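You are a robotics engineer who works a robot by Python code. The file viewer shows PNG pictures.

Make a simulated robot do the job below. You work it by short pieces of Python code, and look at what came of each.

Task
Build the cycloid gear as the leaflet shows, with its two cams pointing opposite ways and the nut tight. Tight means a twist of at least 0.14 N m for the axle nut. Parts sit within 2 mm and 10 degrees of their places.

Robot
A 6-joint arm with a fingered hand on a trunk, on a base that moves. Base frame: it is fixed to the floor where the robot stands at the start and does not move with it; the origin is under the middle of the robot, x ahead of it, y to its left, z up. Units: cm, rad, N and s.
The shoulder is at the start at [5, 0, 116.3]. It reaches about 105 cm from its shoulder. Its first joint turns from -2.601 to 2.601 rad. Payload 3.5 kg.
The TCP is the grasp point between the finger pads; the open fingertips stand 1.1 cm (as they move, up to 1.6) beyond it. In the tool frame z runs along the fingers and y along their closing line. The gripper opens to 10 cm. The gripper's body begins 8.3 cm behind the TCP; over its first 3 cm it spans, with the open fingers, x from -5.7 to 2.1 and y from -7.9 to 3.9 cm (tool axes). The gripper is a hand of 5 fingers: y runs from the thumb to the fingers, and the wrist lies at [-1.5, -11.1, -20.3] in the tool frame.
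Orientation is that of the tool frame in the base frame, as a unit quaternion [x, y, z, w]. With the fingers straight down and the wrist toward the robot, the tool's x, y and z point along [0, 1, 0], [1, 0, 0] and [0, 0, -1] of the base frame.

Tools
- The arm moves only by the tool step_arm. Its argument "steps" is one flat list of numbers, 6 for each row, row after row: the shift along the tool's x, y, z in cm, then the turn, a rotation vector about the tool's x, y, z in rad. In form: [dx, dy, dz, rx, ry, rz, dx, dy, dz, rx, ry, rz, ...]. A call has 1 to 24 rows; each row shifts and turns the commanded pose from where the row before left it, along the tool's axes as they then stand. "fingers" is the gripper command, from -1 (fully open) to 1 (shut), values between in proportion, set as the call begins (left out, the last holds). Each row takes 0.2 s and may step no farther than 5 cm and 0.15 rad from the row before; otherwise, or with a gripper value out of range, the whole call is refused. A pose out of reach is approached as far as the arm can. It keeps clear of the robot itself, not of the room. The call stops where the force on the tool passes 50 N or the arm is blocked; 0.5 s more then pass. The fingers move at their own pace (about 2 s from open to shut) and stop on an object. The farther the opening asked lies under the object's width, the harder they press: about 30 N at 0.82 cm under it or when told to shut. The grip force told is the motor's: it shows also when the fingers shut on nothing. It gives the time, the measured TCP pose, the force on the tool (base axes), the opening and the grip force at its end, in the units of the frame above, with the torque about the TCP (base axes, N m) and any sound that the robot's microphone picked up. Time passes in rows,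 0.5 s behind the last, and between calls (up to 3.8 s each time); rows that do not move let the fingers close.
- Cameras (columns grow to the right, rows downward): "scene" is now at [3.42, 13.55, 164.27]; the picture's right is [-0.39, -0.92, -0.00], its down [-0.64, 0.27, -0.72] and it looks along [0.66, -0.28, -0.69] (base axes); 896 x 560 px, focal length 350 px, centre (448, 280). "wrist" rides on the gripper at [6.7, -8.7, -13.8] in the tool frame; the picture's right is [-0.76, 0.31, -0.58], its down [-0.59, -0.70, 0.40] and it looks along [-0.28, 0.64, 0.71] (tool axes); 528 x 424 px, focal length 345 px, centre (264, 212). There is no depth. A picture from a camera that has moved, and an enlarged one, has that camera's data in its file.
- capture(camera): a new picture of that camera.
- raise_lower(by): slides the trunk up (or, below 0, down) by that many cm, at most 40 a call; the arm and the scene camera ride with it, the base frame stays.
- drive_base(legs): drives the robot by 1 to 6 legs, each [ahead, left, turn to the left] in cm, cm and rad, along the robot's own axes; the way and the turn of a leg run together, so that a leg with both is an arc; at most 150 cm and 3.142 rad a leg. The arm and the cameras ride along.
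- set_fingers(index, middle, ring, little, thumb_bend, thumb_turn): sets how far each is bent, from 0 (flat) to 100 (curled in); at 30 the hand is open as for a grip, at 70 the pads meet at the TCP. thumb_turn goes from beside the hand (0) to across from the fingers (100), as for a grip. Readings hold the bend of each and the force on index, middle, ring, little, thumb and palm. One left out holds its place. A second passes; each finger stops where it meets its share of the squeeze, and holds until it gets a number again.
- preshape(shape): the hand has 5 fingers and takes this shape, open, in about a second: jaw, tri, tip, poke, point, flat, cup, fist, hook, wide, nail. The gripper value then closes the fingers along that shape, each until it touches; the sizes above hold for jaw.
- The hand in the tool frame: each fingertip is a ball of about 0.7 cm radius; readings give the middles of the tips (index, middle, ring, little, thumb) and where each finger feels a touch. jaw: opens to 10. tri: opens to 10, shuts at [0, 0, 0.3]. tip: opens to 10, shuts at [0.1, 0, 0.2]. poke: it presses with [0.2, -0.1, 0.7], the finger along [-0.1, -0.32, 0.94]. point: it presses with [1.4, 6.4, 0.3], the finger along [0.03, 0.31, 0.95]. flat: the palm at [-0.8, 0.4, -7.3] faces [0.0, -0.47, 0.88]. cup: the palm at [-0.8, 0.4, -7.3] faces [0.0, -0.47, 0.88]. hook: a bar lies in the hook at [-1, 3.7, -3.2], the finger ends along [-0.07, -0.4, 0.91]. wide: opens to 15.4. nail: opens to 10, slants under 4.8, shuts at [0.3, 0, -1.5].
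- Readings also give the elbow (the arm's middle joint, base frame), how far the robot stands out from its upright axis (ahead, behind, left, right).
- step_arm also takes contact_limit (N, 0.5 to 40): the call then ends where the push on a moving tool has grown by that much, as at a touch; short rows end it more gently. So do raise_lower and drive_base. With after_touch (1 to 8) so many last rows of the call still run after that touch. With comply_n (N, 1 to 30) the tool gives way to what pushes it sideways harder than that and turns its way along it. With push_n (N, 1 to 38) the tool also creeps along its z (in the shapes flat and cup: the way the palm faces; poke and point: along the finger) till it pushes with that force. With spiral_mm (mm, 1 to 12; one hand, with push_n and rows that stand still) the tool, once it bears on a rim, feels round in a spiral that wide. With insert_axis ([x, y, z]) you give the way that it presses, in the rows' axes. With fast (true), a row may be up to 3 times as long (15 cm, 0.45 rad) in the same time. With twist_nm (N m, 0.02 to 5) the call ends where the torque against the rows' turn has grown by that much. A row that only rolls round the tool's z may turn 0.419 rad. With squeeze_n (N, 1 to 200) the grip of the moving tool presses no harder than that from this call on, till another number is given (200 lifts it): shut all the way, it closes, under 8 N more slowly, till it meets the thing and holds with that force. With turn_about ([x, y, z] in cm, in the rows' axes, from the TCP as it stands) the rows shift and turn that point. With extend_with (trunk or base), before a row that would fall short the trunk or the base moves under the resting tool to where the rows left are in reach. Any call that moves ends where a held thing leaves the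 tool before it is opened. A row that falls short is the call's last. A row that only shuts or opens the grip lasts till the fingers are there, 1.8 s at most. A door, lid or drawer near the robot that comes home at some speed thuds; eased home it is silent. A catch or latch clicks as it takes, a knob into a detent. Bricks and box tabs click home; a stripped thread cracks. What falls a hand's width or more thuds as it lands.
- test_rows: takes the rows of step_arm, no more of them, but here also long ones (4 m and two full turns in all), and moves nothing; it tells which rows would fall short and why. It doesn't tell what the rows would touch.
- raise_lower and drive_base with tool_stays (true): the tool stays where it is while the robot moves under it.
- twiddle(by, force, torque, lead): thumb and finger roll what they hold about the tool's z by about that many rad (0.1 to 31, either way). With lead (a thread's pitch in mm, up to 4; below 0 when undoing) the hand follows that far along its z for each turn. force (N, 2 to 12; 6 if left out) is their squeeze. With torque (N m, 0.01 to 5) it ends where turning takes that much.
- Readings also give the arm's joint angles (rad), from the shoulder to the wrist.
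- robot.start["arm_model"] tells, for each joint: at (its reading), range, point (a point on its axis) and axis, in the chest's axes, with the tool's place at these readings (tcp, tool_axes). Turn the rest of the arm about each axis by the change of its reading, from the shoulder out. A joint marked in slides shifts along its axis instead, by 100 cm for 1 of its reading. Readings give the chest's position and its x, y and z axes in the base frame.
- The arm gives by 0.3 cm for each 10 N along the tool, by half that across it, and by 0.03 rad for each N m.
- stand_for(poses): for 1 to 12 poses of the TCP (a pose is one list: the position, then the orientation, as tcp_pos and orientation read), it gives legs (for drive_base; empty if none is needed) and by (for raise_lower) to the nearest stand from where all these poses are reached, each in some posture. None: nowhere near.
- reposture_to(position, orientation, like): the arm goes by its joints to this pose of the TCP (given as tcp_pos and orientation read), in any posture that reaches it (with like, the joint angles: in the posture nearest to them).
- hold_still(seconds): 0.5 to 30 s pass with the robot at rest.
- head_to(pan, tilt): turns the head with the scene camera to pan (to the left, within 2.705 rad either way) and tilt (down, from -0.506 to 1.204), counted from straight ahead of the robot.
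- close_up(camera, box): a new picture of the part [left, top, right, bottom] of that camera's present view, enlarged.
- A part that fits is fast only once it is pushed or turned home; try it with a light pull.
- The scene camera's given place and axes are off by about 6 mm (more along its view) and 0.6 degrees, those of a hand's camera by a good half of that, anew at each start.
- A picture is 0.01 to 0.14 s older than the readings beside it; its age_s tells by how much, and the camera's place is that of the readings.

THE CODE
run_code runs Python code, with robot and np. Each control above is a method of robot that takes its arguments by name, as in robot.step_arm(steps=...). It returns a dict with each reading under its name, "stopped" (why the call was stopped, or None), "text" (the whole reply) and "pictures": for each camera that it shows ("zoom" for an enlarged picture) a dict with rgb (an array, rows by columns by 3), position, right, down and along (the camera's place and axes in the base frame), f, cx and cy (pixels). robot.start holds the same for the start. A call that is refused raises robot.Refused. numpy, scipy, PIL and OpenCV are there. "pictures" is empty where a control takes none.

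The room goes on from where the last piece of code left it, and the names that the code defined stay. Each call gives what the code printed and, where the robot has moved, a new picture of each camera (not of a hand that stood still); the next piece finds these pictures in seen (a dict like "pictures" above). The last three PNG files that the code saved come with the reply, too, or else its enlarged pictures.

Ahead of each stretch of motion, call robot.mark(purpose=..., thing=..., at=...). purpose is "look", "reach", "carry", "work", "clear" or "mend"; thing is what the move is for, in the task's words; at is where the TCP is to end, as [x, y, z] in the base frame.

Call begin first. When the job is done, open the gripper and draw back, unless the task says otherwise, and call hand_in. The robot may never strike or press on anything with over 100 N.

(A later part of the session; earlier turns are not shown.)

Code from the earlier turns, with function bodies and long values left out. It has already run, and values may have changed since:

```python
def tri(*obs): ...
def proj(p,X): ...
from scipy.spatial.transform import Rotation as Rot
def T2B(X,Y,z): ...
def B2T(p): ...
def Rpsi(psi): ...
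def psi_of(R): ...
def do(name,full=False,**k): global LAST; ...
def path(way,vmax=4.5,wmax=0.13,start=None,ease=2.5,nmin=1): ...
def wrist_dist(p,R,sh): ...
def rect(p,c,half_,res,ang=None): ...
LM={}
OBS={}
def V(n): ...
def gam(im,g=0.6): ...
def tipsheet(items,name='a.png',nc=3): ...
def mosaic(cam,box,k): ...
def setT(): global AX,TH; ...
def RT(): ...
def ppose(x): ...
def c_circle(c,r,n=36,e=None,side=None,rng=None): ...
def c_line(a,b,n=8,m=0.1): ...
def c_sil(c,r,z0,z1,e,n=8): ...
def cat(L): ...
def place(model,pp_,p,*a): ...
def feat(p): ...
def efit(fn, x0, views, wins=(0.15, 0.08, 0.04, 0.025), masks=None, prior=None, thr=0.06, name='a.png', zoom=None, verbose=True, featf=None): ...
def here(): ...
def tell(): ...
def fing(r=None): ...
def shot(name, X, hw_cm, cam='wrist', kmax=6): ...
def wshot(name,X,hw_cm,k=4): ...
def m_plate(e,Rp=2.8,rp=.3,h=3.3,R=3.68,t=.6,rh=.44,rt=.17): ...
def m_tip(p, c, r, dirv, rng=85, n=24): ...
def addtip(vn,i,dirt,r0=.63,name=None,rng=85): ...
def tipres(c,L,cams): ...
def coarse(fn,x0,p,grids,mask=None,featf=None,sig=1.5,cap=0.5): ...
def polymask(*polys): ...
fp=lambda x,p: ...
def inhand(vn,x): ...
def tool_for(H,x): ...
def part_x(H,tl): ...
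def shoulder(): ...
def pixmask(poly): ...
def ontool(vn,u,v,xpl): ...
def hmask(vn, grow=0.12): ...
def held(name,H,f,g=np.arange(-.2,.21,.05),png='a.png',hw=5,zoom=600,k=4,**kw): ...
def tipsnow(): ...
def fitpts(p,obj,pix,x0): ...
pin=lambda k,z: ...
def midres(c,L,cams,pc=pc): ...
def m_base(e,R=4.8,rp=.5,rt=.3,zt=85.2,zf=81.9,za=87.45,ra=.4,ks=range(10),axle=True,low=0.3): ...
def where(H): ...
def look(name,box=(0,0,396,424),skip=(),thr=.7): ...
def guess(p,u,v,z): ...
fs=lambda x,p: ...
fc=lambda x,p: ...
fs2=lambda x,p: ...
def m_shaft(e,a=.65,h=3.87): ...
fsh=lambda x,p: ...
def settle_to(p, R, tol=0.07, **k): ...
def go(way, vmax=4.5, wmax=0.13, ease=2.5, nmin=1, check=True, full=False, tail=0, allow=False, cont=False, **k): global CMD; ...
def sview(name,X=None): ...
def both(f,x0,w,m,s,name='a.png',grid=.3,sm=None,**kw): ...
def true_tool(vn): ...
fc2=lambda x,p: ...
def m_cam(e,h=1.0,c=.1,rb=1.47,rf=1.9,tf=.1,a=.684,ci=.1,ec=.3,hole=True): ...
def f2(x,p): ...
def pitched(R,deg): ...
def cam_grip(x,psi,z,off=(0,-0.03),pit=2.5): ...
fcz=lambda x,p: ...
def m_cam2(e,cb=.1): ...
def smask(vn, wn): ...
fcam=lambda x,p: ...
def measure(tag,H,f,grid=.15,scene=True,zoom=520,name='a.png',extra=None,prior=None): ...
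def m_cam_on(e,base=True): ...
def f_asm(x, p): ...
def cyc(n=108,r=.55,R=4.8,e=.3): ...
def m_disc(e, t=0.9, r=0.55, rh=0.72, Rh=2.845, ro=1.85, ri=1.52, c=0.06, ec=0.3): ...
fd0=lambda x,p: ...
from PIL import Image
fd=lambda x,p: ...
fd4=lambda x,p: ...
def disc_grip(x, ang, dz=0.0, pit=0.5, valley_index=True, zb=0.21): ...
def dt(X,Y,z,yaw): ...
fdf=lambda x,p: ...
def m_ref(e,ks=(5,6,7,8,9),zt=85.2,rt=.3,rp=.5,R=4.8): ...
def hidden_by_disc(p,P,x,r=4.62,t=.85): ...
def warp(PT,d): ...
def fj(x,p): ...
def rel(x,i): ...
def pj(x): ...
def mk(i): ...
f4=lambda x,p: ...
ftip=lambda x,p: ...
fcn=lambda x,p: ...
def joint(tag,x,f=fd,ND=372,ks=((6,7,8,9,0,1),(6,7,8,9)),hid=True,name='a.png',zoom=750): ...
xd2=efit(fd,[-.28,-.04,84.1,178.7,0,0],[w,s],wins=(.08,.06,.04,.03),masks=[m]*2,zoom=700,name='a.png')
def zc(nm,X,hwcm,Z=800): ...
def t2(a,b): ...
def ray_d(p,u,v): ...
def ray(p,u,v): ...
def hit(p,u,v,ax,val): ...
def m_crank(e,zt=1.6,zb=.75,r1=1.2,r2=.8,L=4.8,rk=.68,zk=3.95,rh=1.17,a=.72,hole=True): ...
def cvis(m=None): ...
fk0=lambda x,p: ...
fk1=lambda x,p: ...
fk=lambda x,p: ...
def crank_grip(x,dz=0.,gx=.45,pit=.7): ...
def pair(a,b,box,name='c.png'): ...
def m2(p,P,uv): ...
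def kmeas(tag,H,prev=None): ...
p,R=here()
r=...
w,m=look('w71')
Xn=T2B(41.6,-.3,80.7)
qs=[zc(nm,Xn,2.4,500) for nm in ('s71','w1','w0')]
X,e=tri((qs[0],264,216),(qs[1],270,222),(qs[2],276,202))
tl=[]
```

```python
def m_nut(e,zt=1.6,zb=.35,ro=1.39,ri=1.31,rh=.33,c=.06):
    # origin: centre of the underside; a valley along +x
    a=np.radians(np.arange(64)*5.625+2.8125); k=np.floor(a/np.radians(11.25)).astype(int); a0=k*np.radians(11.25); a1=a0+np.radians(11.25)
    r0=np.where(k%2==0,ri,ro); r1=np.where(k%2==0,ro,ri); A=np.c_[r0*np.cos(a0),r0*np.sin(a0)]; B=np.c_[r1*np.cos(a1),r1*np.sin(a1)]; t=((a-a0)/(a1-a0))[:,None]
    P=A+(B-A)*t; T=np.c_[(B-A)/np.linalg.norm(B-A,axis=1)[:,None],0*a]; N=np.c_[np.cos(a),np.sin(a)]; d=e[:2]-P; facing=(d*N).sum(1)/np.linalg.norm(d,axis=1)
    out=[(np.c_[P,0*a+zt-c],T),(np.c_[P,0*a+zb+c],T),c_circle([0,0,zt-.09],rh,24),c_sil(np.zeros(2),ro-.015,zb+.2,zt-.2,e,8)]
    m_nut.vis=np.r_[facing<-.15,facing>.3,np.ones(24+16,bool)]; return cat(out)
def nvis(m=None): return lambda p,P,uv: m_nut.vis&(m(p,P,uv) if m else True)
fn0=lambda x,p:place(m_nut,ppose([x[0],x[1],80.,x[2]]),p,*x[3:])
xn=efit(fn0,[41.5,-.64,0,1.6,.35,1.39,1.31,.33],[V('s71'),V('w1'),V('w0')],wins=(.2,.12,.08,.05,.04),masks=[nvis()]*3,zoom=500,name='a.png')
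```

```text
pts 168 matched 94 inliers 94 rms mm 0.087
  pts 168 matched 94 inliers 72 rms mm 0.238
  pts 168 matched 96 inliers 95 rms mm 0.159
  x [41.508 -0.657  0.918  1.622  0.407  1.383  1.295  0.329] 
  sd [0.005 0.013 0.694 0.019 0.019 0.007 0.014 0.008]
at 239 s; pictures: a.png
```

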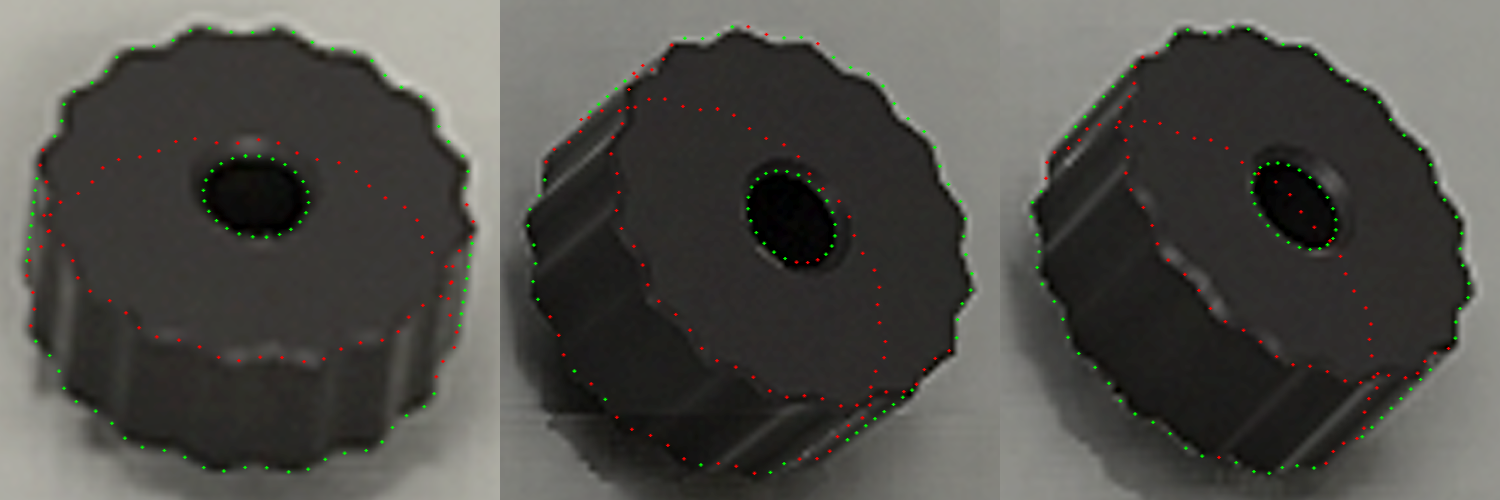

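```python
NP=list(xn[3:]); fn=lambda x,p:place(m_nut,ppose(x),p,*NP); xN=np.array([xn[0],xn[1],80.,xn[2],0,0])
def nut_grip(x,psi,dz=0.,pit=.5):
    o,Ro=ppose(x); c=o+Ro@[0,0,1.0]; R=pitched(Rpsi(psi),pit); return c-R@np.array([.02,-.08,.3])+[0,0,dz],R
pg,Rg=nut_grip(xN,113.4); ph,Rh_=nut_grip(xN,113.4,2.0); print(B2T(pg))
way=[(T2B(8,2.0,91.2),Rpsi(95)),(T2B(21,3.2,90.2),Rpsi(103)),(T2B(36,0.7,87.3),Rpsi(111)),(ph+[0,0,1.3],Rh_),(ph,Rh_)]
rows,ps_=path(way,4.,.14,here(),3,1); print(len(rows)//6, robot.test_rows(steps=rows)['text'][:100])
for q,Rq in ps_: print(np.round(B2T(q),2),round(psi_of(Rq),1),round(wrist_dist(q,Rq,shoulder()),1))
robot.mark(purpose='reach',thing='axle nut',at=[float(v) for v in pg])
r=go(way,vmax=4.,wmax=.14,ease=3,fingers=0.12); fing()
```

```text
[41.494 -0.574 81.299]
14 every row is in reach
fingertips at the last pose, as now bent (base frame): [[61.8, -55.5, 82.8], [
[ 1.79  0.31 91.08] 90.8 49.4
[ 4.15  0.97 91.16] 92.4 49.3
[ 7.7   1.92 91.2 ] 94.8 49.5
[11.3   2.66 91.1 ] 97.1 49.8
[14.95  3.02 90.83] 99.4 50.1
[18.61  3.16 90.46] 101.6 50.6
[22.26  3.19 90.05] 103.7 51.2
[25.89  2.83 89.55] 105.8 51.8
[29.45  2.16 88.91] 107.7 52.4
[32.95  1.37 88.13] 109.5 53.2
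[36.42  0.61 87.18] 111.2 54.3
[39.85 -0.17 86.09] 112.7 55.6
[41.49 -0.57 84.53] 113.4 56.5
[41.49 -0.57 83.3 ] 113.4 56.8
t 243.3 stop: None tcp [ 59.24 -55.83  83.09] T [41.473 -0.537 83.09 ] psi 113.55 z-axis [-0.01   0.003 -1.   ] F [0.7, -0.7, 0.3] M [0.03, -0.03, -0.01] open 4.32 grip 0.2
bend [51.0, 91.0, 93.0, 96.0, 54.0, 100.0] ff [0.1, 0.0, 0.0, 0.0, 0.1, 0.1] tips [[-0.04, 2.94, 0.42], [-0.92, -1.24, -3.25], [-2.48, -1.62, -4.02], [-3.23, -1.5, -4.85], [-0.02, -2.98, 0.35]]
   joints allow a turn about the tool's z of : [3.491, -1.92]
at 243 s; pictures: scene, wrist
```

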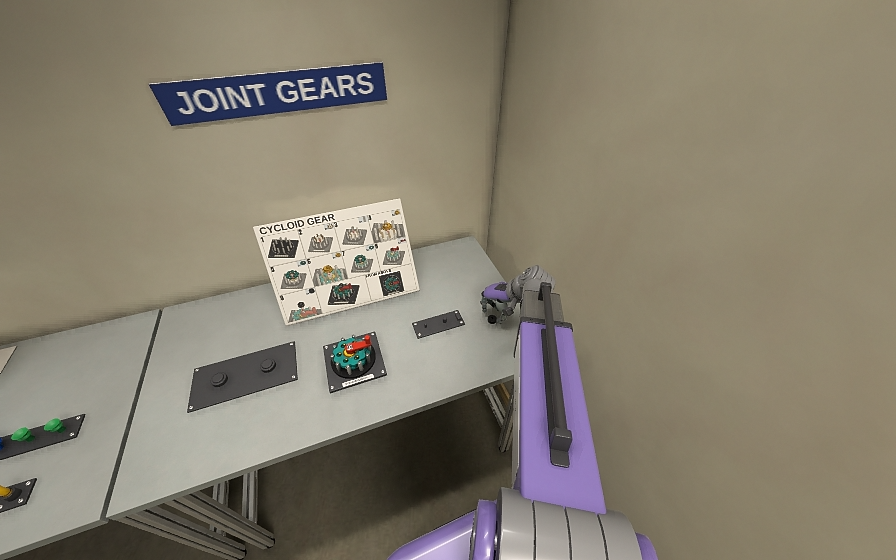

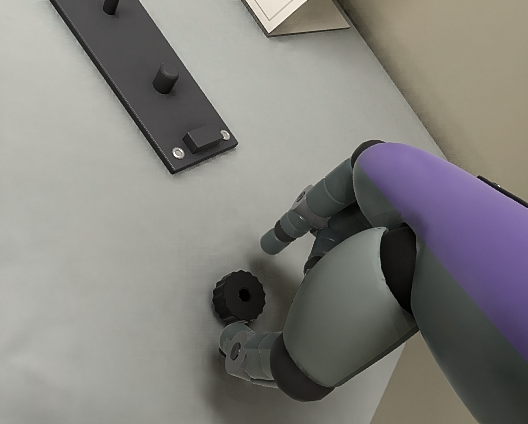

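```python
w=wshot('w72',T2B(41.5,-.66,81),3.5); m=hmask('w72')
gg=np.arange(-.35,.36,.05)
x=coarse(fn,xN,w,[(0,gg),(1,gg)],nvis(m))
x=efit(fn,x,[w],wins=(.1,.07,.05,.03),masks=[nvis(m)],zoom=700,name='a.png',prior=lambda x:np.r_[(x[2]-80)/.06,x[4]/.1,x[5]/.1])
tell(); print('wanted',B2T(ph))
```

```text
pts 168 matched 86 inliers 86 rms mm 0.074
  x [41.639 -0.713 80.124  1.017 -0.011  0.022] 
  sd [0.009 0.027 0.039 0.542 0.196 0.209]
tool T [41.595 -0.5   83.134] psi 113.54 z-axis(T) deg [-0.135 -0.588]
wanted [41.494 -0.574 83.299]
at 243 s; pictures: a.png
```

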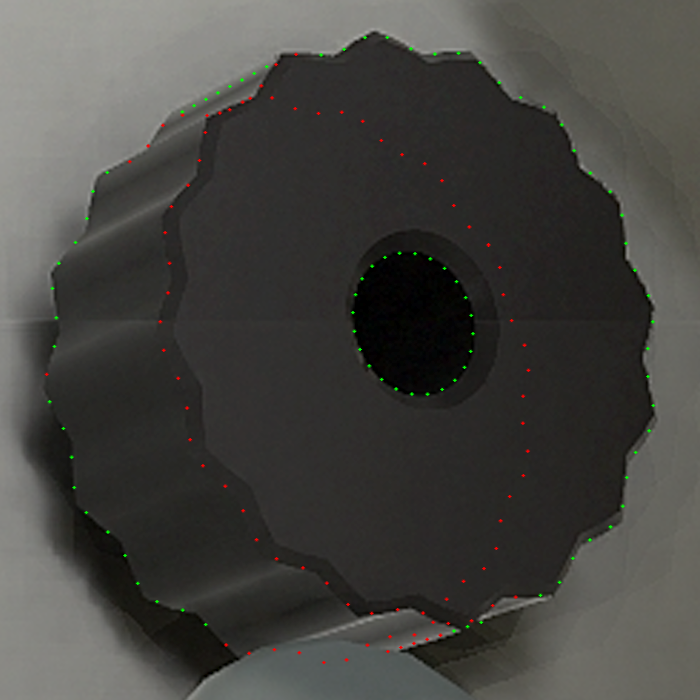

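```python
w,m=look('w72'); w['i']=0
uvs=OBS.get(('w72','cFR')); print(uvs)
def fw(x,p): return warp(place(m_nut,ppose([xN[0],xN[1],80,x[3]]),p,*x[4:]),np.r_[x[:3],0,0,0])
def pw(x): return np.r_[(proj(w,LM['cFR']+x[:3])-uvs)/.6,x[:3]/.12,(x[4]-1.62)/.02]
xw=efit(fw,np.r_[0.0,0,0,1.,NP],[w],wins=(.2,.1,.07,.05,.03),masks=[nvis(m)],zoom=500,name='a.png',prior=pw)
tp,Rt=true_tool('w72'); tp=tp-xw[:3]; print('true tool',B2T(tp)); TT=(tp,Rt)
s=sview('s72'); q=zc('s72',T2B(0.5,0,85),7.5,900); Image.fromarray(q['rgb']).save('b.png')
xK3=efit(fk,[0,-.04,85.1,-1,0,2],[V('s72'),V('w71')],wins=(.1,.06,.04,.03),masks=[lambda p,P,uv:m_crank.vis&(np.arange(len(P))<174),lambda p,P,uv:cvis(hmask('w71'))(p,P,uv)&(np.arange(len(P))<174)],zoom=500,name='c.png')
```

```text
w72 marks ['cFR']
  view shift [-0.077 -0.055 -0.017] [ 0.019 -0.022  0.001]
[714.737 611.914]
  pts 168 matched 87 inliers 87 rms mm 0.067
  x [-0.069 -0.024  0.076  1.021  1.603  0.378  1.391  1.294  0.337] 
  sd [0.027 0.016 0.041 0.486 0.037 0.042 0.008 0.013 0.005]
true tool [41.455 -0.481 83.046]
s72 marks ['bBL', 'bBR', 'bFR', 'bFL', 'dBR', 'dFR', 'cBL', 'cFL', 'cFR']
  view shift [ 0.002 -0.001 -0.004] [-0.001  0.002 -0.001]
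  pts 222 matched 125 inliers 124 rms mm 0.159
  pts 222 matched 65 inliers 63 rms mm 0.097
  x [-0.044 -0.02  85.123 -1.091  0.197  2.933] 
  sd [0.013 0.014 0.024 0.34  0.312 0.386]
at 243 s; pictures: a.png, b.png, c.png
```

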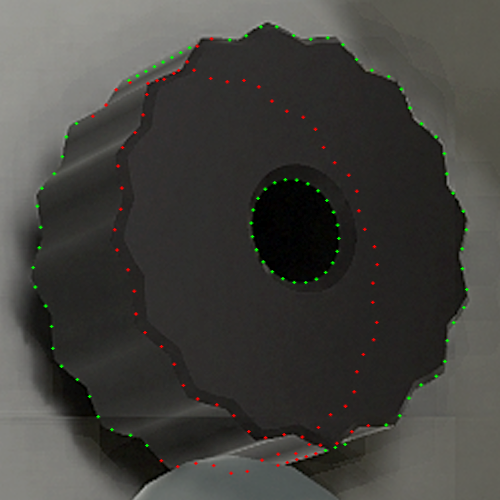

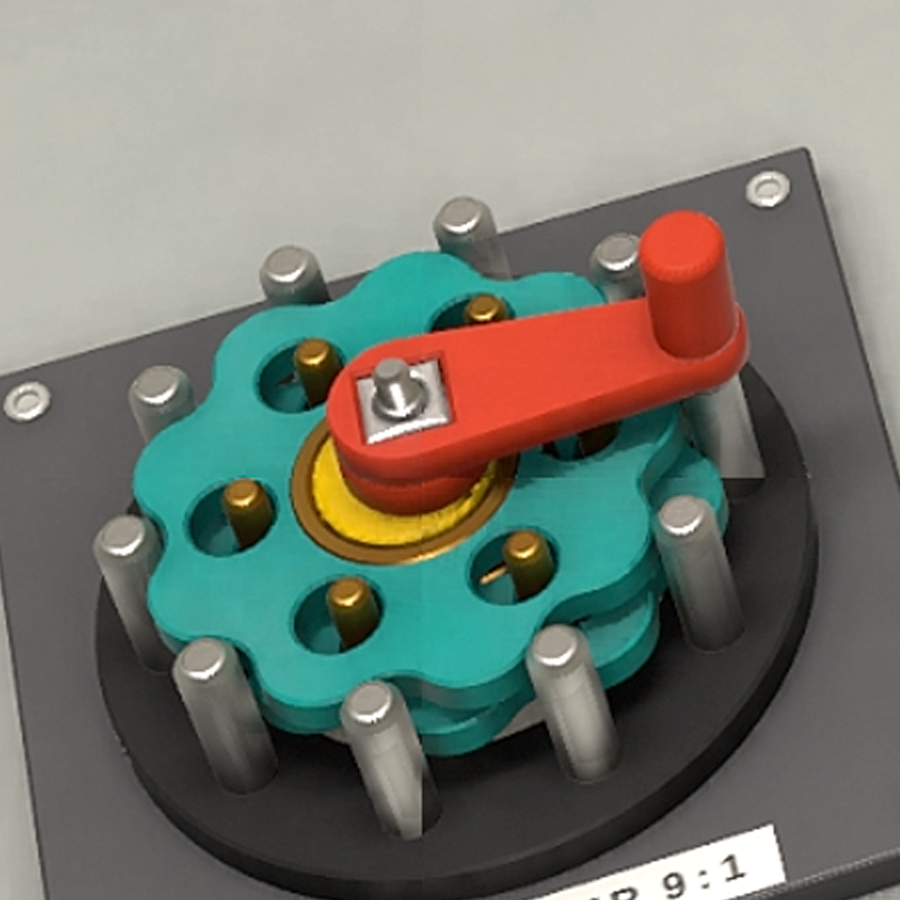

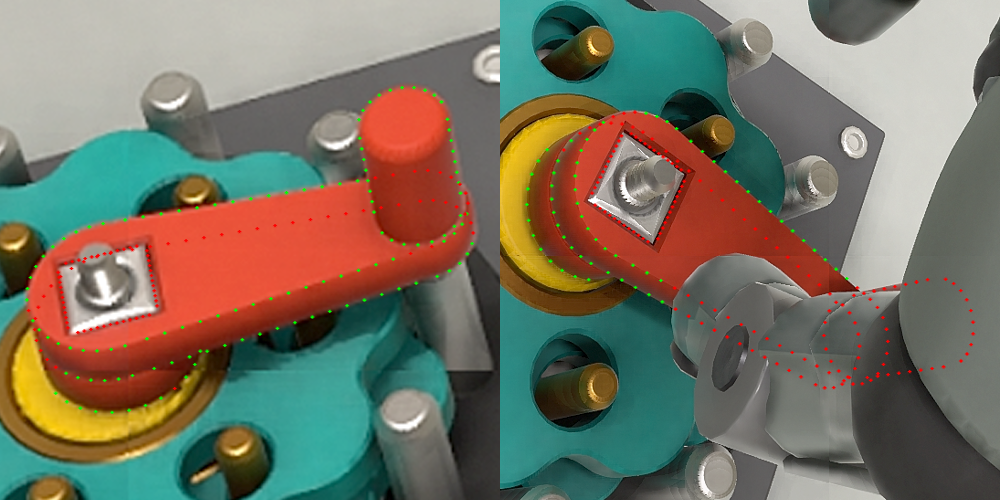

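```python
NP=list(xw[4:]); xN[3]=1.0
pg,Rg=nut_grip(xN,113.5); CMD=TT
r=go([(pg+[0,0,.9],Rg),(pg,Rg)],vmax=.4,cont=True,contact_limit=2.5); fing()
```

```text
t 244.9 stop: None tcp [ 59.14 -55.93  81.37] T [41.594 -0.614 81.37 ] psi 113.54 z-axis [-0.01   0.003 -1.   ] F [0.1, 0.5, 0.7] M [-0.02, 0.03, 0.0] open 4.32 grip 0.0
bend [51.0, 91.0, 93.0, 96.0, 54.0, 100.0] ff [0.0, 0.0, 0.1, 0.1, 0.1, 0.1] tips [[-0.04, 2.94, 0.42], [-0.92, -1.24, -3.25], [-2.48, -1.62, -4.02], [-3.23, -1.5, -4.85], [-0.02, -2.98, 0.35]]
   joints allow a turn about the tool's z of : [3.665, -2.094]
at 245 s; pictures: scene, wrist
```

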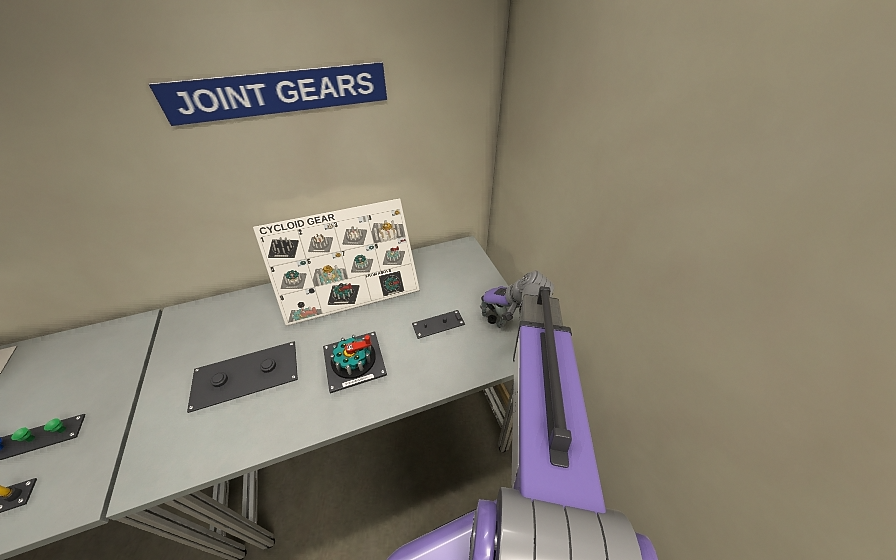

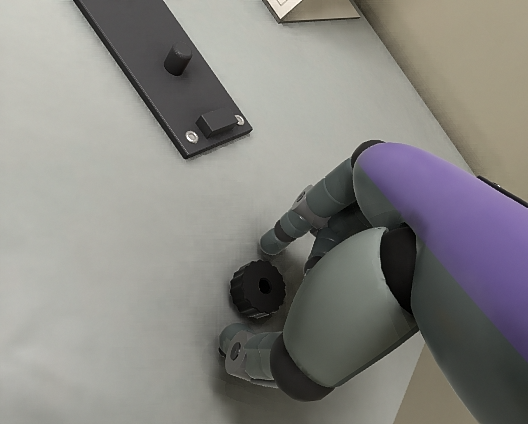

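```python
w,m=look('w73')
x=coarse(fn,xN,w,[(0,gg),(1,gg)],nvis(m))
x=efit(fn,x,[w],wins=(.1,.07,.05,.03),masks=[nvis(m)],zoom=600,name='a.png',prior=lambda x:np.r_[x[4]/.1,x[5]/.1])
H=inhand('w73',x); c=H[0]+H[1]@[0,0,1.0]; print('body centre in hand',c); tell()
```

```text
w73 marks ['cFR']
  view shift [-0.009  0.007 -0.   ] [-0.003 -0.004 -0.002]
  pts 168 matched 94 inliers 91 rms mm 0.067
  x [41.506 -0.651 79.99   1.08  -0.081 -0.01 ] 
  sd [0.009 0.029 0.036 0.535 0.422 0.194]
body centre in hand [-0.034 -0.071  0.327]
tool T [41.447 -0.585 81.326] psi 113.53 z-axis(T) deg [-0.148 -0.573]
at 245 s; pictures: a.png
```

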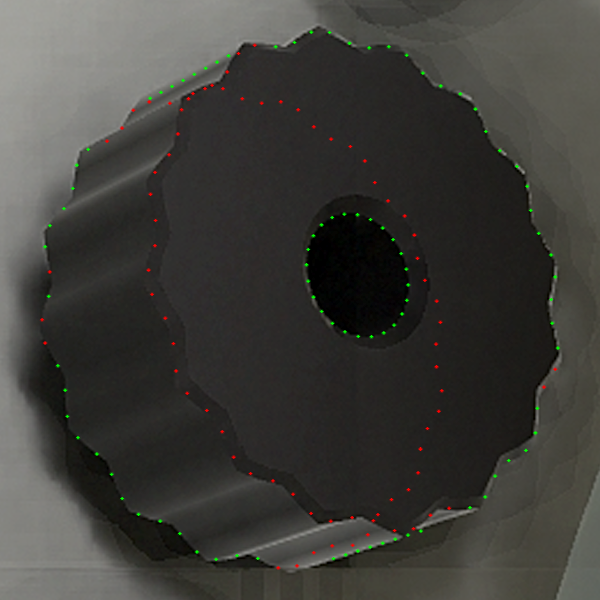

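```python
r=do('step_arm',steps=[0.]*6*2,fingers=1,squeeze_n=5); fing()
r=do('step_arm',steps=[0.]*6,squeeze_n=10); fing()
if min(r['finger forces'][0],r['finger forces'][4])>6 and r['opening']>1.8:
    robot.mark(purpose='carry',thing='axle nut',at=[float(v) for v in T2B(0,0,88.7)])
    r=do('step_arm',steps=[0,0,-.6,0,0,0]*2); fing()
```

```text
t 246.8 stop: None tcp [ 59.14 -55.92  81.38] T [41.584 -0.62  81.38 ] psi 113.54 z-axis [-0.01   0.003 -1.   ] F [-0.6, -0.5, 1.3] M [-0.04, -0.01, -0.02] open 2.05 grip 5.0
bend [61.0, 97.0, 98.0, 100.0, 60.0, 100.0] ff [5.2, 0.0, 0.0, 0.1, 5.2, 0.1] tips [[0.08, 1.58, 0.34], [-0.78, -1.59, -4.22], [-2.33, -1.85, -4.96], [-3.23, -1.86, -5.83], [0.1, -2.11, 0.27]]
   mean force : [0.02, 0.12, 0.19]
   touch : [[0.04, 1.12, 0.44], None, None, None, [0.06, -1.46, 0.3]]
   joints allow a turn about the tool's z of : [3.665, -2.094]
t 247.6 stop: None tcp [ 59.14 -55.93  81.38] T [41.594 -0.617 81.38 ] psi 113.54 z-axis [-0.01   0.003 -1.   ] F [0.3, 0.2, -0.2] M [-0.02, -0.04, -0.01] open 2.44 grip 10.2
bend [62.0, 100.0, 100.0, 100.0, 60.0, 100.0] ff [9.9, 0.0, 0.0, 0.0, 10.0, 0.1] tips [[0.06, 1.7, 0.41], [-0.84, -1.59, -4.77], [-2.31, -1.94, -5.36], [-3.2, -1.73, -6.19], [0.0, -1.95, 0.32]]
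   mean force : [-0.09, -0.09, 0.15]
   touch : [[0.07, 1.14, 0.28], None, None, None, [0.02, -1.48, 0.32]]
   joints allow a turn about the tool's z of : [3.665, -2.094]
t 248.4 stop: None tcp [ 59.16 -55.83  82.68] T [41.492 -0.623 82.68 ] psi 113.54 z-axis [-0.01   0.003 -1.   ] F [-0.5, 0.5, 0.2] M [-0.02, -0.04, 0.03] open 2.45 grip 9.9
bend [62.0, 100.0, 100.0, 100.0, 60.0, 100.0] ff [10.0, 0.0, 0.0, 0.0, 10.0, 0.0] tips [[0.07, 1.71, 0.36], [-0.81, -1.69, -4.9], [-2.34, -1.9, -5.48], [-3.2, -1.73, -6.19], [0.0, -1.95, 0.32]]
   touch : [[0.18, 1.19, 0.4], None, None, None, [0.04, -1.51, 0.27]]
   joints allow a turn about the tool's z of : [3.491, -2.094]
at 248 s; pictures: scene, wrist
```

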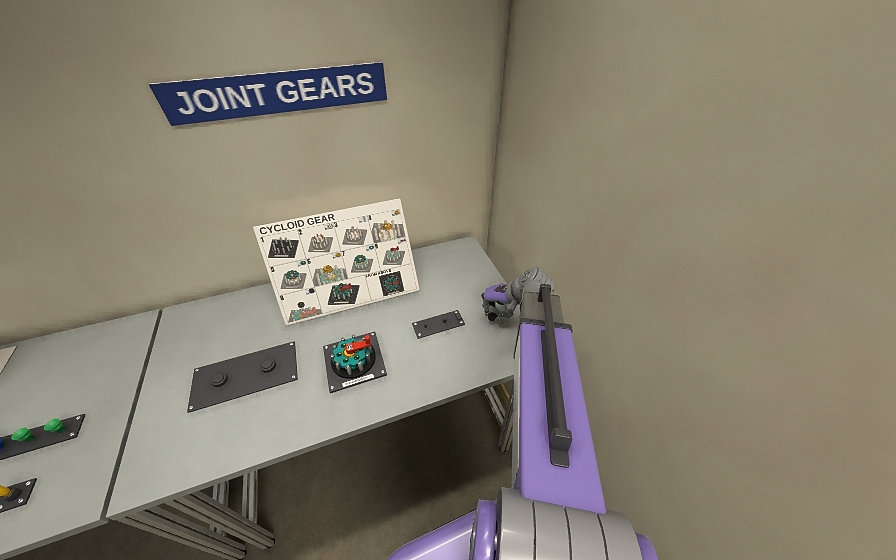

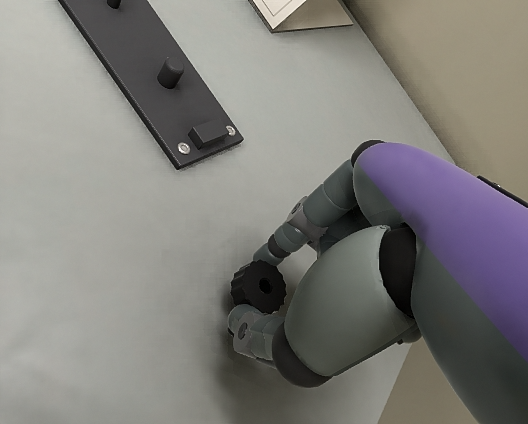

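```python
w,m=look('w74'); x0=part_x(H,true_tool('w74')); print(x0)
x=coarse(fn,x0,w,[(0,gg),(1,gg),(3,np.arange(-9,10,3))],nvis(m))
x=efit(fn,x,[w],wins=(.1,.07,.05,.03),masks=[nvis(m)],zoom=700,name='a.png',prior=lambda x:np.r_[(x[4]-x0[4])/2,(x[5]-x0[5])/2])
H2=inhand('w74',x); print('in hand',H2[0],'body',H2[0]+H2[1]@[0,0,1.],H2[1][:,2],'turn',np.degrees(Rot.from_matrix(H2[1]@H[1].T).as_rotvec()))
s=sview('s74',T2B(30,0,81)); Image.fromarray(gam(zc('s74',T2B(41.5,-.6,82.3),3,500)['rgb'],.7)).save('b.png')
```

```text
w74 marks ['cFR']
  view shift [0.012 0.027 0.007] [-0.012  0.006 -0.002]
[41.473 -0.668 81.225  1.188 -0.226 -0.054]
  pts 168 matched 71 inliers 68 rms mm 0.048
  x [41.468 -0.665 81.26   3.037 -0.651  0.83 ] 
  sd [0.019 0.046 0.049 0.78  0.689 0.783]
in hand [-0.036 -0.06   1.292] body [-0.047 -0.066  0.292] [-0.011 -0.006 -1.   ] turn [ 0.03   0.967 -1.857]
s74 marks ['bBR', 'bFR', 'bFL', 'cBL', 'cFL', 'cFR']
  view shift [ 0.    -0.    -0.003] [-0.     0.004  0.   ]
at 248 s; pictures: a.png, b.png
```

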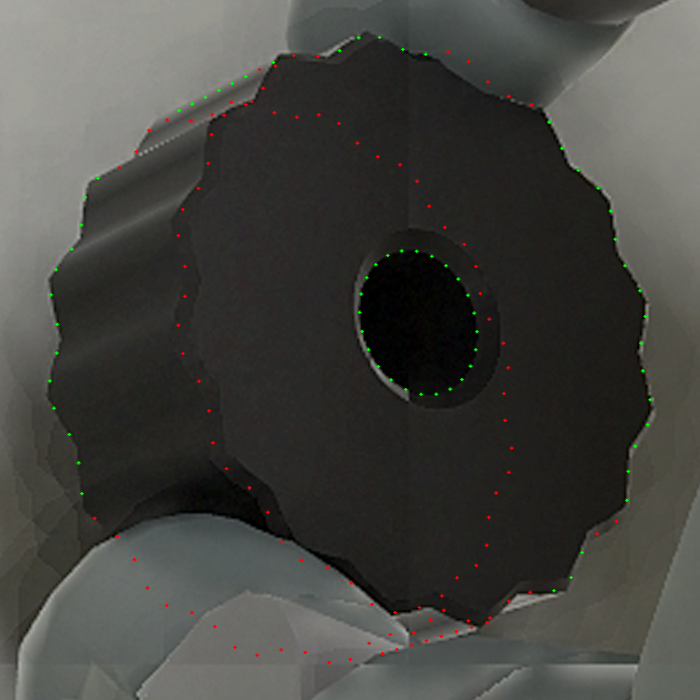

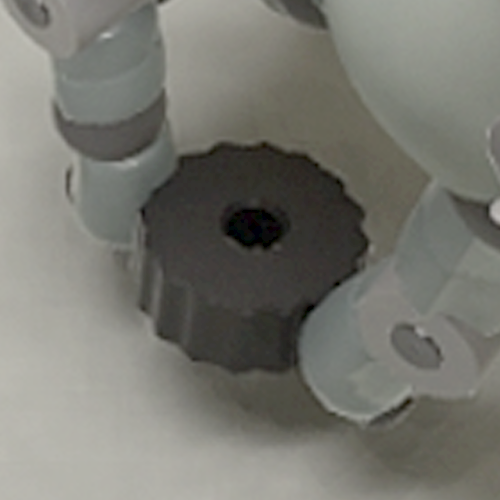

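```python
H=inhand('w74',[x[0]+.005,x[1]-.02,x[2],x[3],-.4,.4]); Y0=x[3]-113.6
def nt(X,Y,z,psi): return dt(X,Y,z,psi+Y0)
way=[nt(39,0,84.5,116),nt(22,1.5,90.3,131),nt(5,0.4,90.9,146),nt(0.5,0,90.0,149.7),nt(0,0,89.0,150),nt(0,0,88.0,150)]
rows,ps_=path(way,3.5,.1,here(),3,1)
for p,R in ps_: print(np.round(part_x(H,(p,R)),2),round(psi_of(R),1),round(wrist_dist(p,R,shoulder()),1))
r=go(way,vmax=3.5,wmax=.1,ease=3); fing()
```

```text
[40.88 -0.5  82.2   3.61 -0.27  0.27] 114.2 56.8
[39.61 -0.14 83.95  4.85 -0.04  0.03] 115.4 56.2
[36.94  0.37 85.81  7.34  0.01 -0.  ] 117.9 55.5
[34.01  0.78 87.26  9.96  0.01  0.  ] 120.6 54.9
[30.94  1.1  88.44 12.64  0.01  0.  ] 123.2 54.3
[27.78  1.34 89.37 15.38  0.01  0.  ] 126.0 53.8
[24.55  1.47 90.02 18.19  0.    0.  ] 128.8 53.5
[21.27  1.49 90.35 21.09  0.   -0.  ] 131.7 53.2
[17.97  1.38 90.54 24.03 -0.    0.  ] 134.6 53.0
[14.68  1.19 90.69 26.97 -0.    0.  ] 137.6 52.9
[11.39  0.93 90.8  29.9  -0.    0.  ] 140.5 52.9
[ 8.1   0.66 90.88 32.78 -0.    0.  ] 143.4 53.1
[ 4.81  0.38 90.9  35.6   0.   -0.  ] 146.2 53.5
[ 1.56  0.07 90.44 38.34  0.   -0.  ] 148.9 54.0
[ 0.01 -0.   89.1  39.43  0.   -0.  ] 150.0 54.4
[-0.    0.   88.   39.44 -0.   -0.  ] 150.0 54.5
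t 252.8 stop: None tcp [ 70.51 -15.94  88.99] T [ 0.027  0.177 88.99 ] psi 149.75 z-axis [-0.002 -0.014 -1.   ] F [0.0, -0.2, 0.0] M [0.02, 0.0, -0.01] open 2.41 grip 9.7
bend [62.0, 100.0, 100.0, 100.0, 61.0, 100.0] ff [10.2, 0.0, 0.1, 0.0, 10.3, 0.0] tips [[0.1, 1.65, 0.39], [-0.81, -1.69, -4.9], [-2.34, -1.9, -5.48], [-3.11, -1.7, -6.32], [0.08, -1.98, 0.34]]
   touch : [[0.12, 1.29, 0.38], None, None, None, [0.12, -1.36, 0.39]]
   joints allow a turn about the tool's z of : [3.142, -1.745]
at 253 s; pictures: scene, wrist
```

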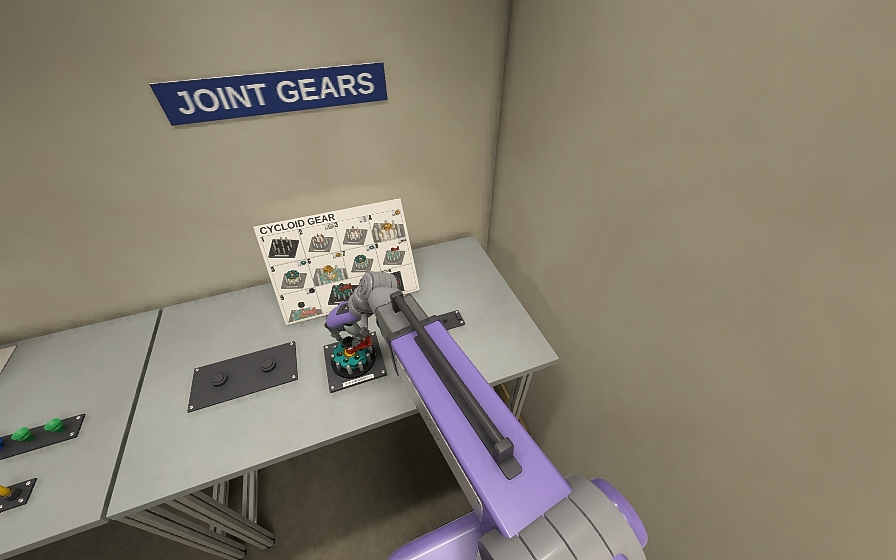

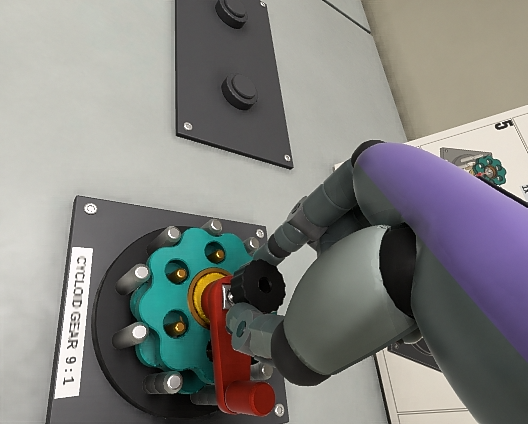

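```python
def nmeas(tag,H,scene=True):
    s=sview('s'+tag) if scene else None; w,m=look('w'+tag); x0=part_x(H,true_tool('w'+tag)); print('expected',x0)
    x=coarse(fn,x0,w,[(0,gg/2),(1,gg/2),(3,np.arange(-9,10,3))],nvis(m))
    x=efit(fn,x,[w,V('s'+tag)] if scene else [w],wins=(.08,.06,.04,.03),masks=[nvis(m)]*2,zoom=600,name='a.png',prior=lambda x:np.r_[(x[4]-x0[4])/1,(x[5]-x0[5])/1])
    H2=inhand('w'+tag,x); print('in hand',H2[0],'body',H2[0]+H2[1]@[0,0,1.],H2[1][:,2],'turn',np.degrees(Rot.from_matrix(H2[1]@H[1].T).as_rotvec()))
    xd=efit(fd,xd2,[w],wins=(.08,.06,.04,.03),masks=[lambda p,P,uv:m(p,P,uv)&(np.linalg.norm(uv-proj(p,T2B(1,0,x[2]+.2)),axis=1)>190)],zoom=600,name='b.png'); print('disc seen minus known',xd-xd2)
    return x,H2
x,H2=nmeas('75',H)
```

```text
s75 marks ['bBL', 'bBR', 'bFR', 'bFL', 'dBR', 'dFR', 'cFR']
  view shift [-0.001  0.002 -0.   ] [-0.003  0.001  0.001]
w75 marks ['bBL', 'bBR', 'bFL', 'dBR', 'dFR']
  view shift [ 0.05  -0.024 -0.004] [-0.008  0.021  0.018]
expected [ 0.038  0.29  87.677 39.256  0.206 -0.333]
  pts 168 matched 72 inliers 71 rms mm 0.052
  pts 168 matched 67 inliers 61 rms mm 0.177
  x [-0.019  0.281 87.665 36.875 -0.254 -0.125] 
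  sd [0.018 0.032 0.035 0.611 0.506 0.705]
in hand [ 0.003 -0.035  1.304] body [-0.008 -0.041  0.304] [-0.011 -0.006 -1.   ] turn [0.067 0.519 2.376]
  pts 372 matched 210 inliers 207 rms mm 0.073
  x [ -0.268  -0.008  84.047 178.578  -0.027  -0.035] 
  sd [0.007 0.009 0.02  0.078 0.185 0.19 ]
disc seen minus known [-0.007  0.018 -0.028  0.136  0.067  0.308]
at 253 s; pictures: a.png, b.png
```

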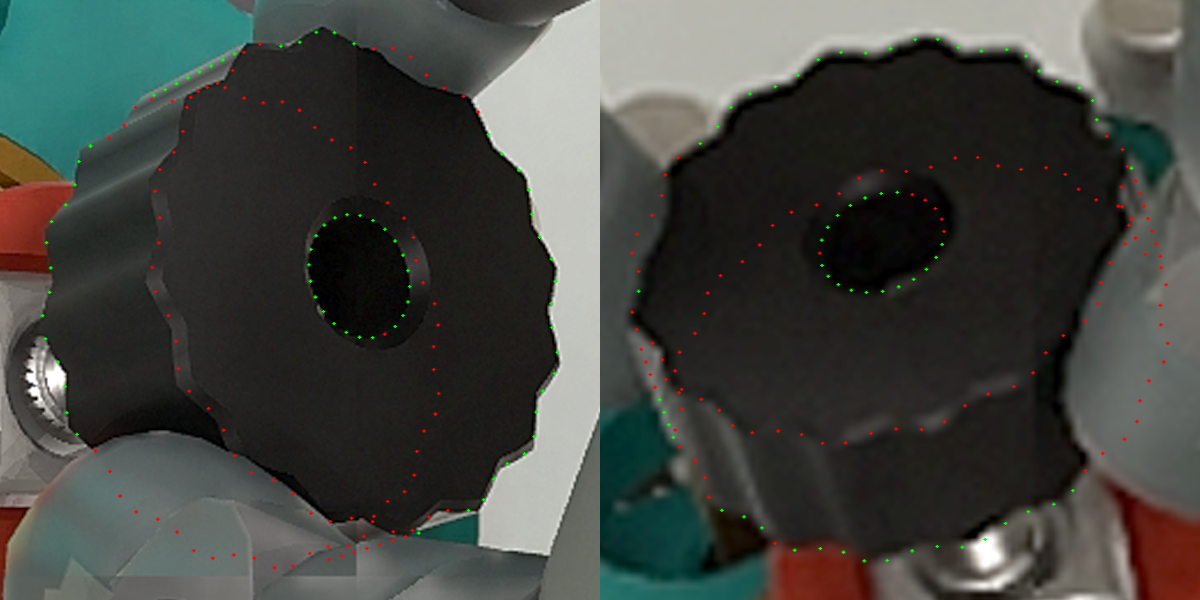

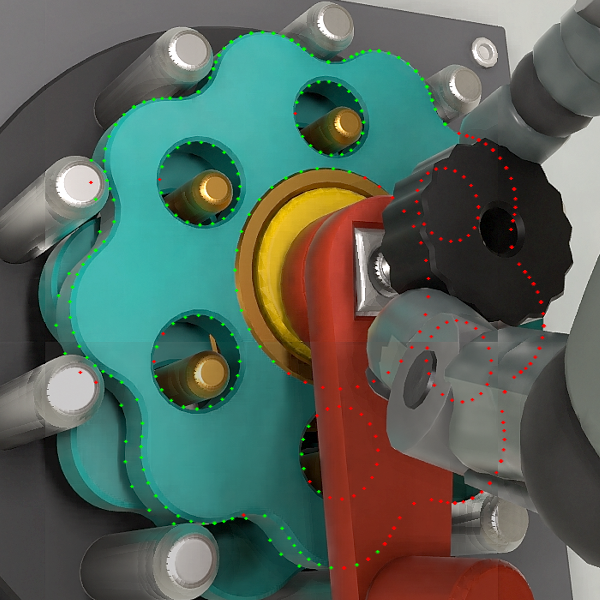

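```python
x=np.array([-0.012,0.268,87.69,x[3],-.2,-.15]); H=inhand('w75',x); CMD=true_tool('w75'); YN=x[3]
r=go([dt(0,0,87.72,YN)],vmax=.15,ease=1,cont=True,contact_limit=2); fing()
```

```text
t 253.6 stop: None tcp [ 70.41 -15.76  89.1 ] T [-0.122  0.035 89.1  ] psi 149.74 z-axis [-0.002 -0.014 -1.   ] F [0.3, -0.1, -0.5] M [0.01, 0.0, -0.01] open 2.41 grip 10.2
bend [62.0, 100.0, 100.0, 100.0, 61.0, 100.0] ff [10.2, 0.1, 0.0, 0.0, 10.1, 0.0] tips [[0.1, 1.65, 0.39], [-0.81, -1.69, -4.9], [-2.34, -1.9, -5.48], [-3.11, -1.7, -6.32], [0.08, -1.98, 0.34]]
   touch : [[0.11, 1.3, 0.32], None, None, None, [0.08, -1.46, 0.31]]
   joints allow a turn about the tool's z of : [3.142, -1.745]
at 254 s; pictures: scene, wrist
```

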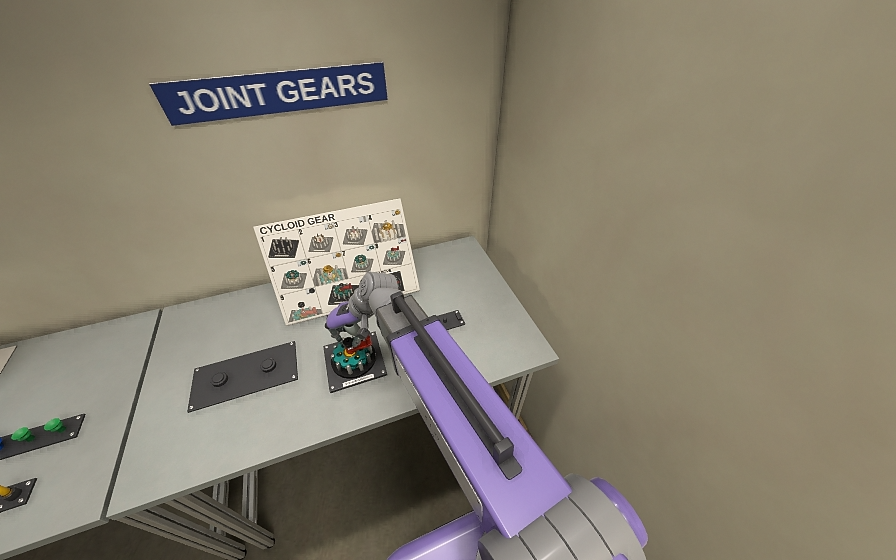

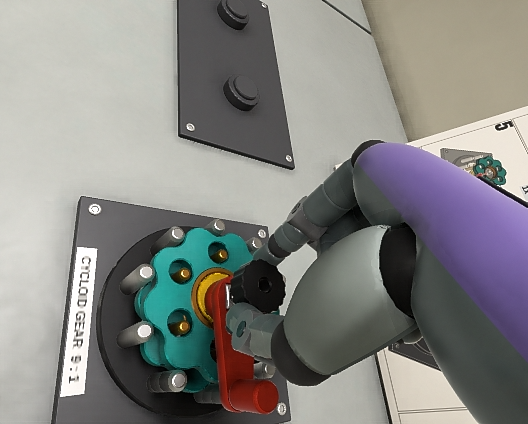

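```python
x,H2=nmeas('76',H)
```

```text
s76 marks ['bBL', 'bBR', 'bFR', 'bFL', 'dBR', 'dFR', 'cFR']
  view shift [-0.001  0.002 -0.001] [-0.003 -0.001  0.001]
w76 marks ['bBL', 'bBR', 'bFL', 'dBR', 'dFR']
  view shift [0.171 0.026 0.026] [-0.005  0.02  -0.063]
expected [ 0.01  -0.02  87.797 36.76  -0.225 -0.267]
  pts 168 matched 71 inliers 70 rms mm 0.057
  pts 168 matched 71 inliers 65 rms mm 0.192
  x [ 0.009 -0.023 87.787 36.923 -0.578 -0.157] 
  sd [0.018 0.032 0.035 0.613 0.555 0.717]
in hand [ 0.014 -0.048  1.288] body [-0.002 -0.053  0.289] [-0.017 -0.005 -1.   ] turn [ 0.081  0.36  -0.168]
  pts 372 matched 214 inliers 212 rms mm 0.072
  x [ -0.281  -0.033  84.072 178.451  -0.084  -0.108] 
  sd [0.006 0.009 0.017 0.079 0.179 0.167]
disc seen minus known [-0.02  -0.007 -0.003  0.008  0.01   0.235]
at 254 s; pictures: a.png, b.png
```

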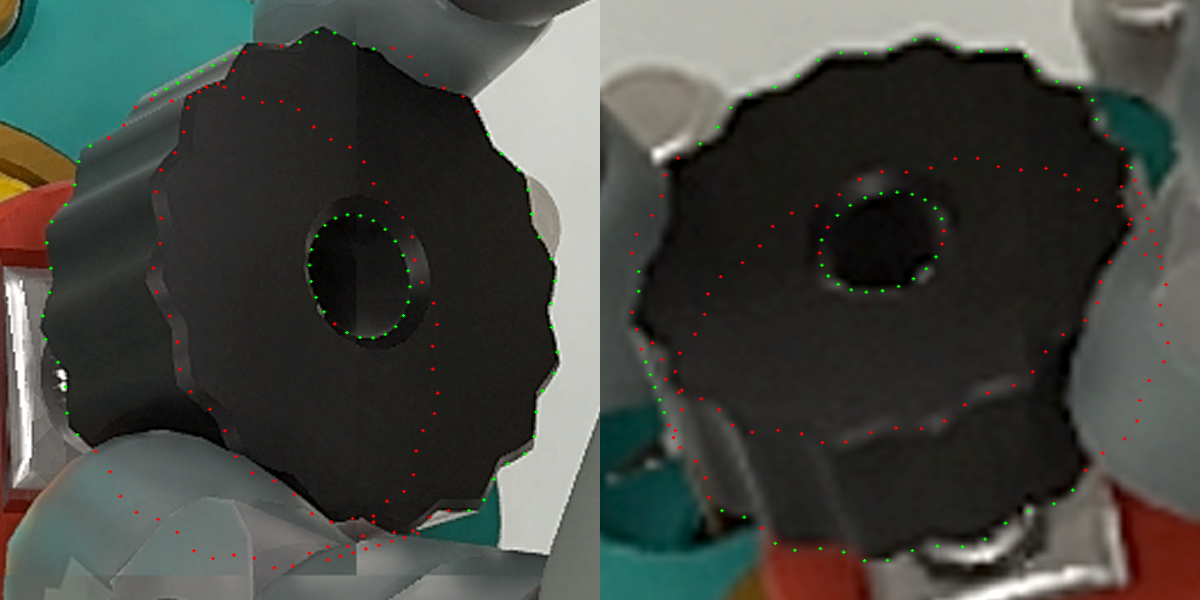

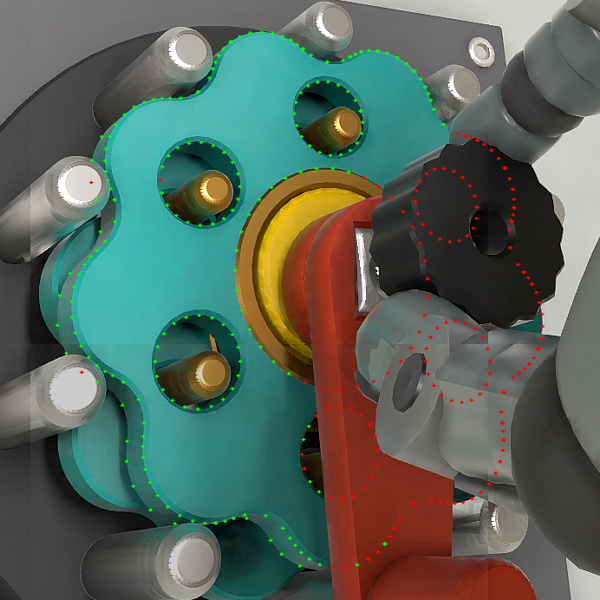

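```python
H=inhand('w76',[0.018,-0.02,87.79,x[3],-.4,-.15]); CMD=true_tool('w76'); YN=x[3]
r=go([dt(0,0,87.6,YN),dt(0,0,86.85,YN)],vmax=.1,ease=1,cont=True,contact_limit=2,allow=True); fing()
```

```text
t 255.5 stop: stopped in row 7: the force on the tool changed by as much as was asked; the commanded pose now lies on the row's line, as far along as the tool got tcp [ 70.27 -15.95  88.63] T [ 0.098 -0.05  88.63 ] psi 149.85 z-axis [ 0.01  -0.013 -1.   ] F [-0.4, 0.6, 0.1] M [-0.04, 0.02, 0.0] open 2.12 grip 10.1
bend [60.0, 100.0, 100.0, 100.0, 61.0, 100.0] ff [10.0, 0.0, 0.0, 0.0, 9.9, 0.1] tips [[0.1, 1.65, 0.39], [-0.81, -1.69, -4.9], [-2.34, -1.9, -5.48], [-3.11, -1.7, -6.32], [0.06, -1.92, 0.23]]
   touch : [[0.04, 1.28, 0.34], None, None, None, [0.12, -1.38, 0.28]]
   joints allow a turn about the tool's z of : [3.142, -1.745]
   stopped in row 7 : the force on the tool changed by as much as was asked; the commanded pose now lies on the row's line, as far along as the tool got
at 255 s; pictures: scene, wrist
```

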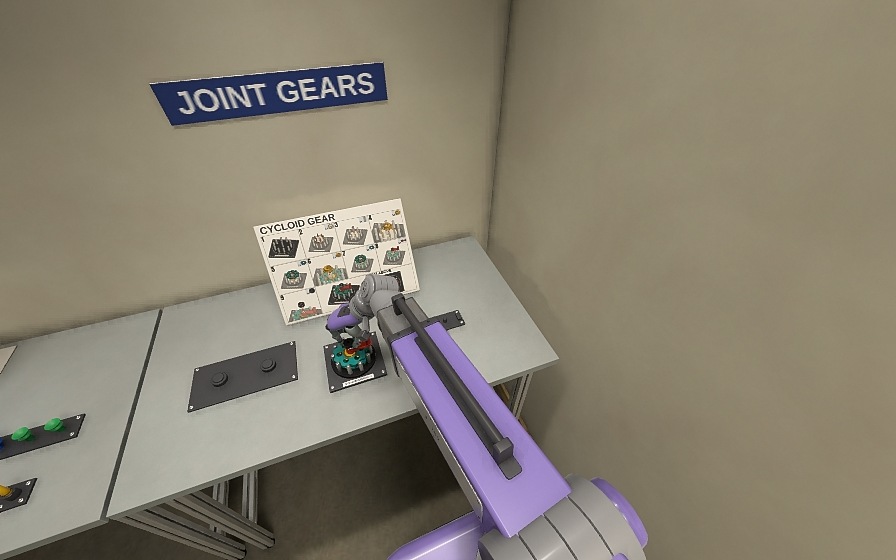

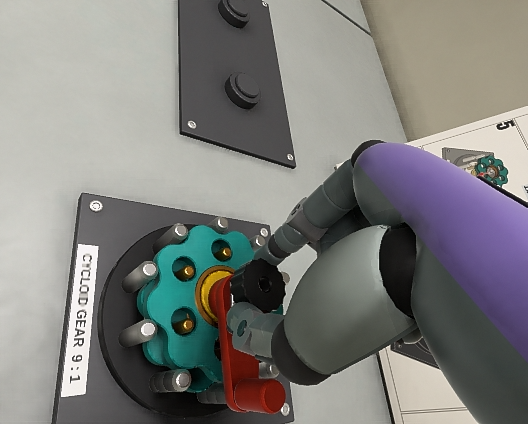

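```python
x,H2=nmeas('77',H)
```

```text
s77 marks ['bBL', 'bBR', 'bFR', 'bFL', 'dBR', 'dFR', 'cFR']
  view shift [ 0.001  0.003 -0.001] [-0.005  0.003 -0.003]
w77 marks ['bBL', 'bBR', 'bFL', 'dBR', 'dFR']
  view shift [ 0.033 -0.071 -0.016] [0.028 0.036 0.042]
expected [ 0.026 -0.02  87.294 37.012  0.225  0.062]
  pts 168 matched 70 inliers 69 rms mm 0.069
  pts 168 matched 69 inliers 58 rms mm 0.185
  x [-0.028  0.012 87.254 36.8   -0.291 -0.124] 
  sd [0.02  0.034 0.038 0.708 0.543 0.705]
in hand [0.007 0.007 1.326] body [-0.013  0.008  0.326] [-0.02   0.001 -1.   ] turn [0.424 0.354 0.204]
  pts 372 matched 205 inliers 198 rms mm 0.069
  x [ -0.288  -0.015  84.049 178.515  -0.033  -0.179] 
  sd [0.008 0.009 0.022 0.087 0.18  0.213]
disc seen minus known [-0.027  0.011 -0.026  0.073  0.062  0.164]
at 255 s; pictures: a.png, b.png
```

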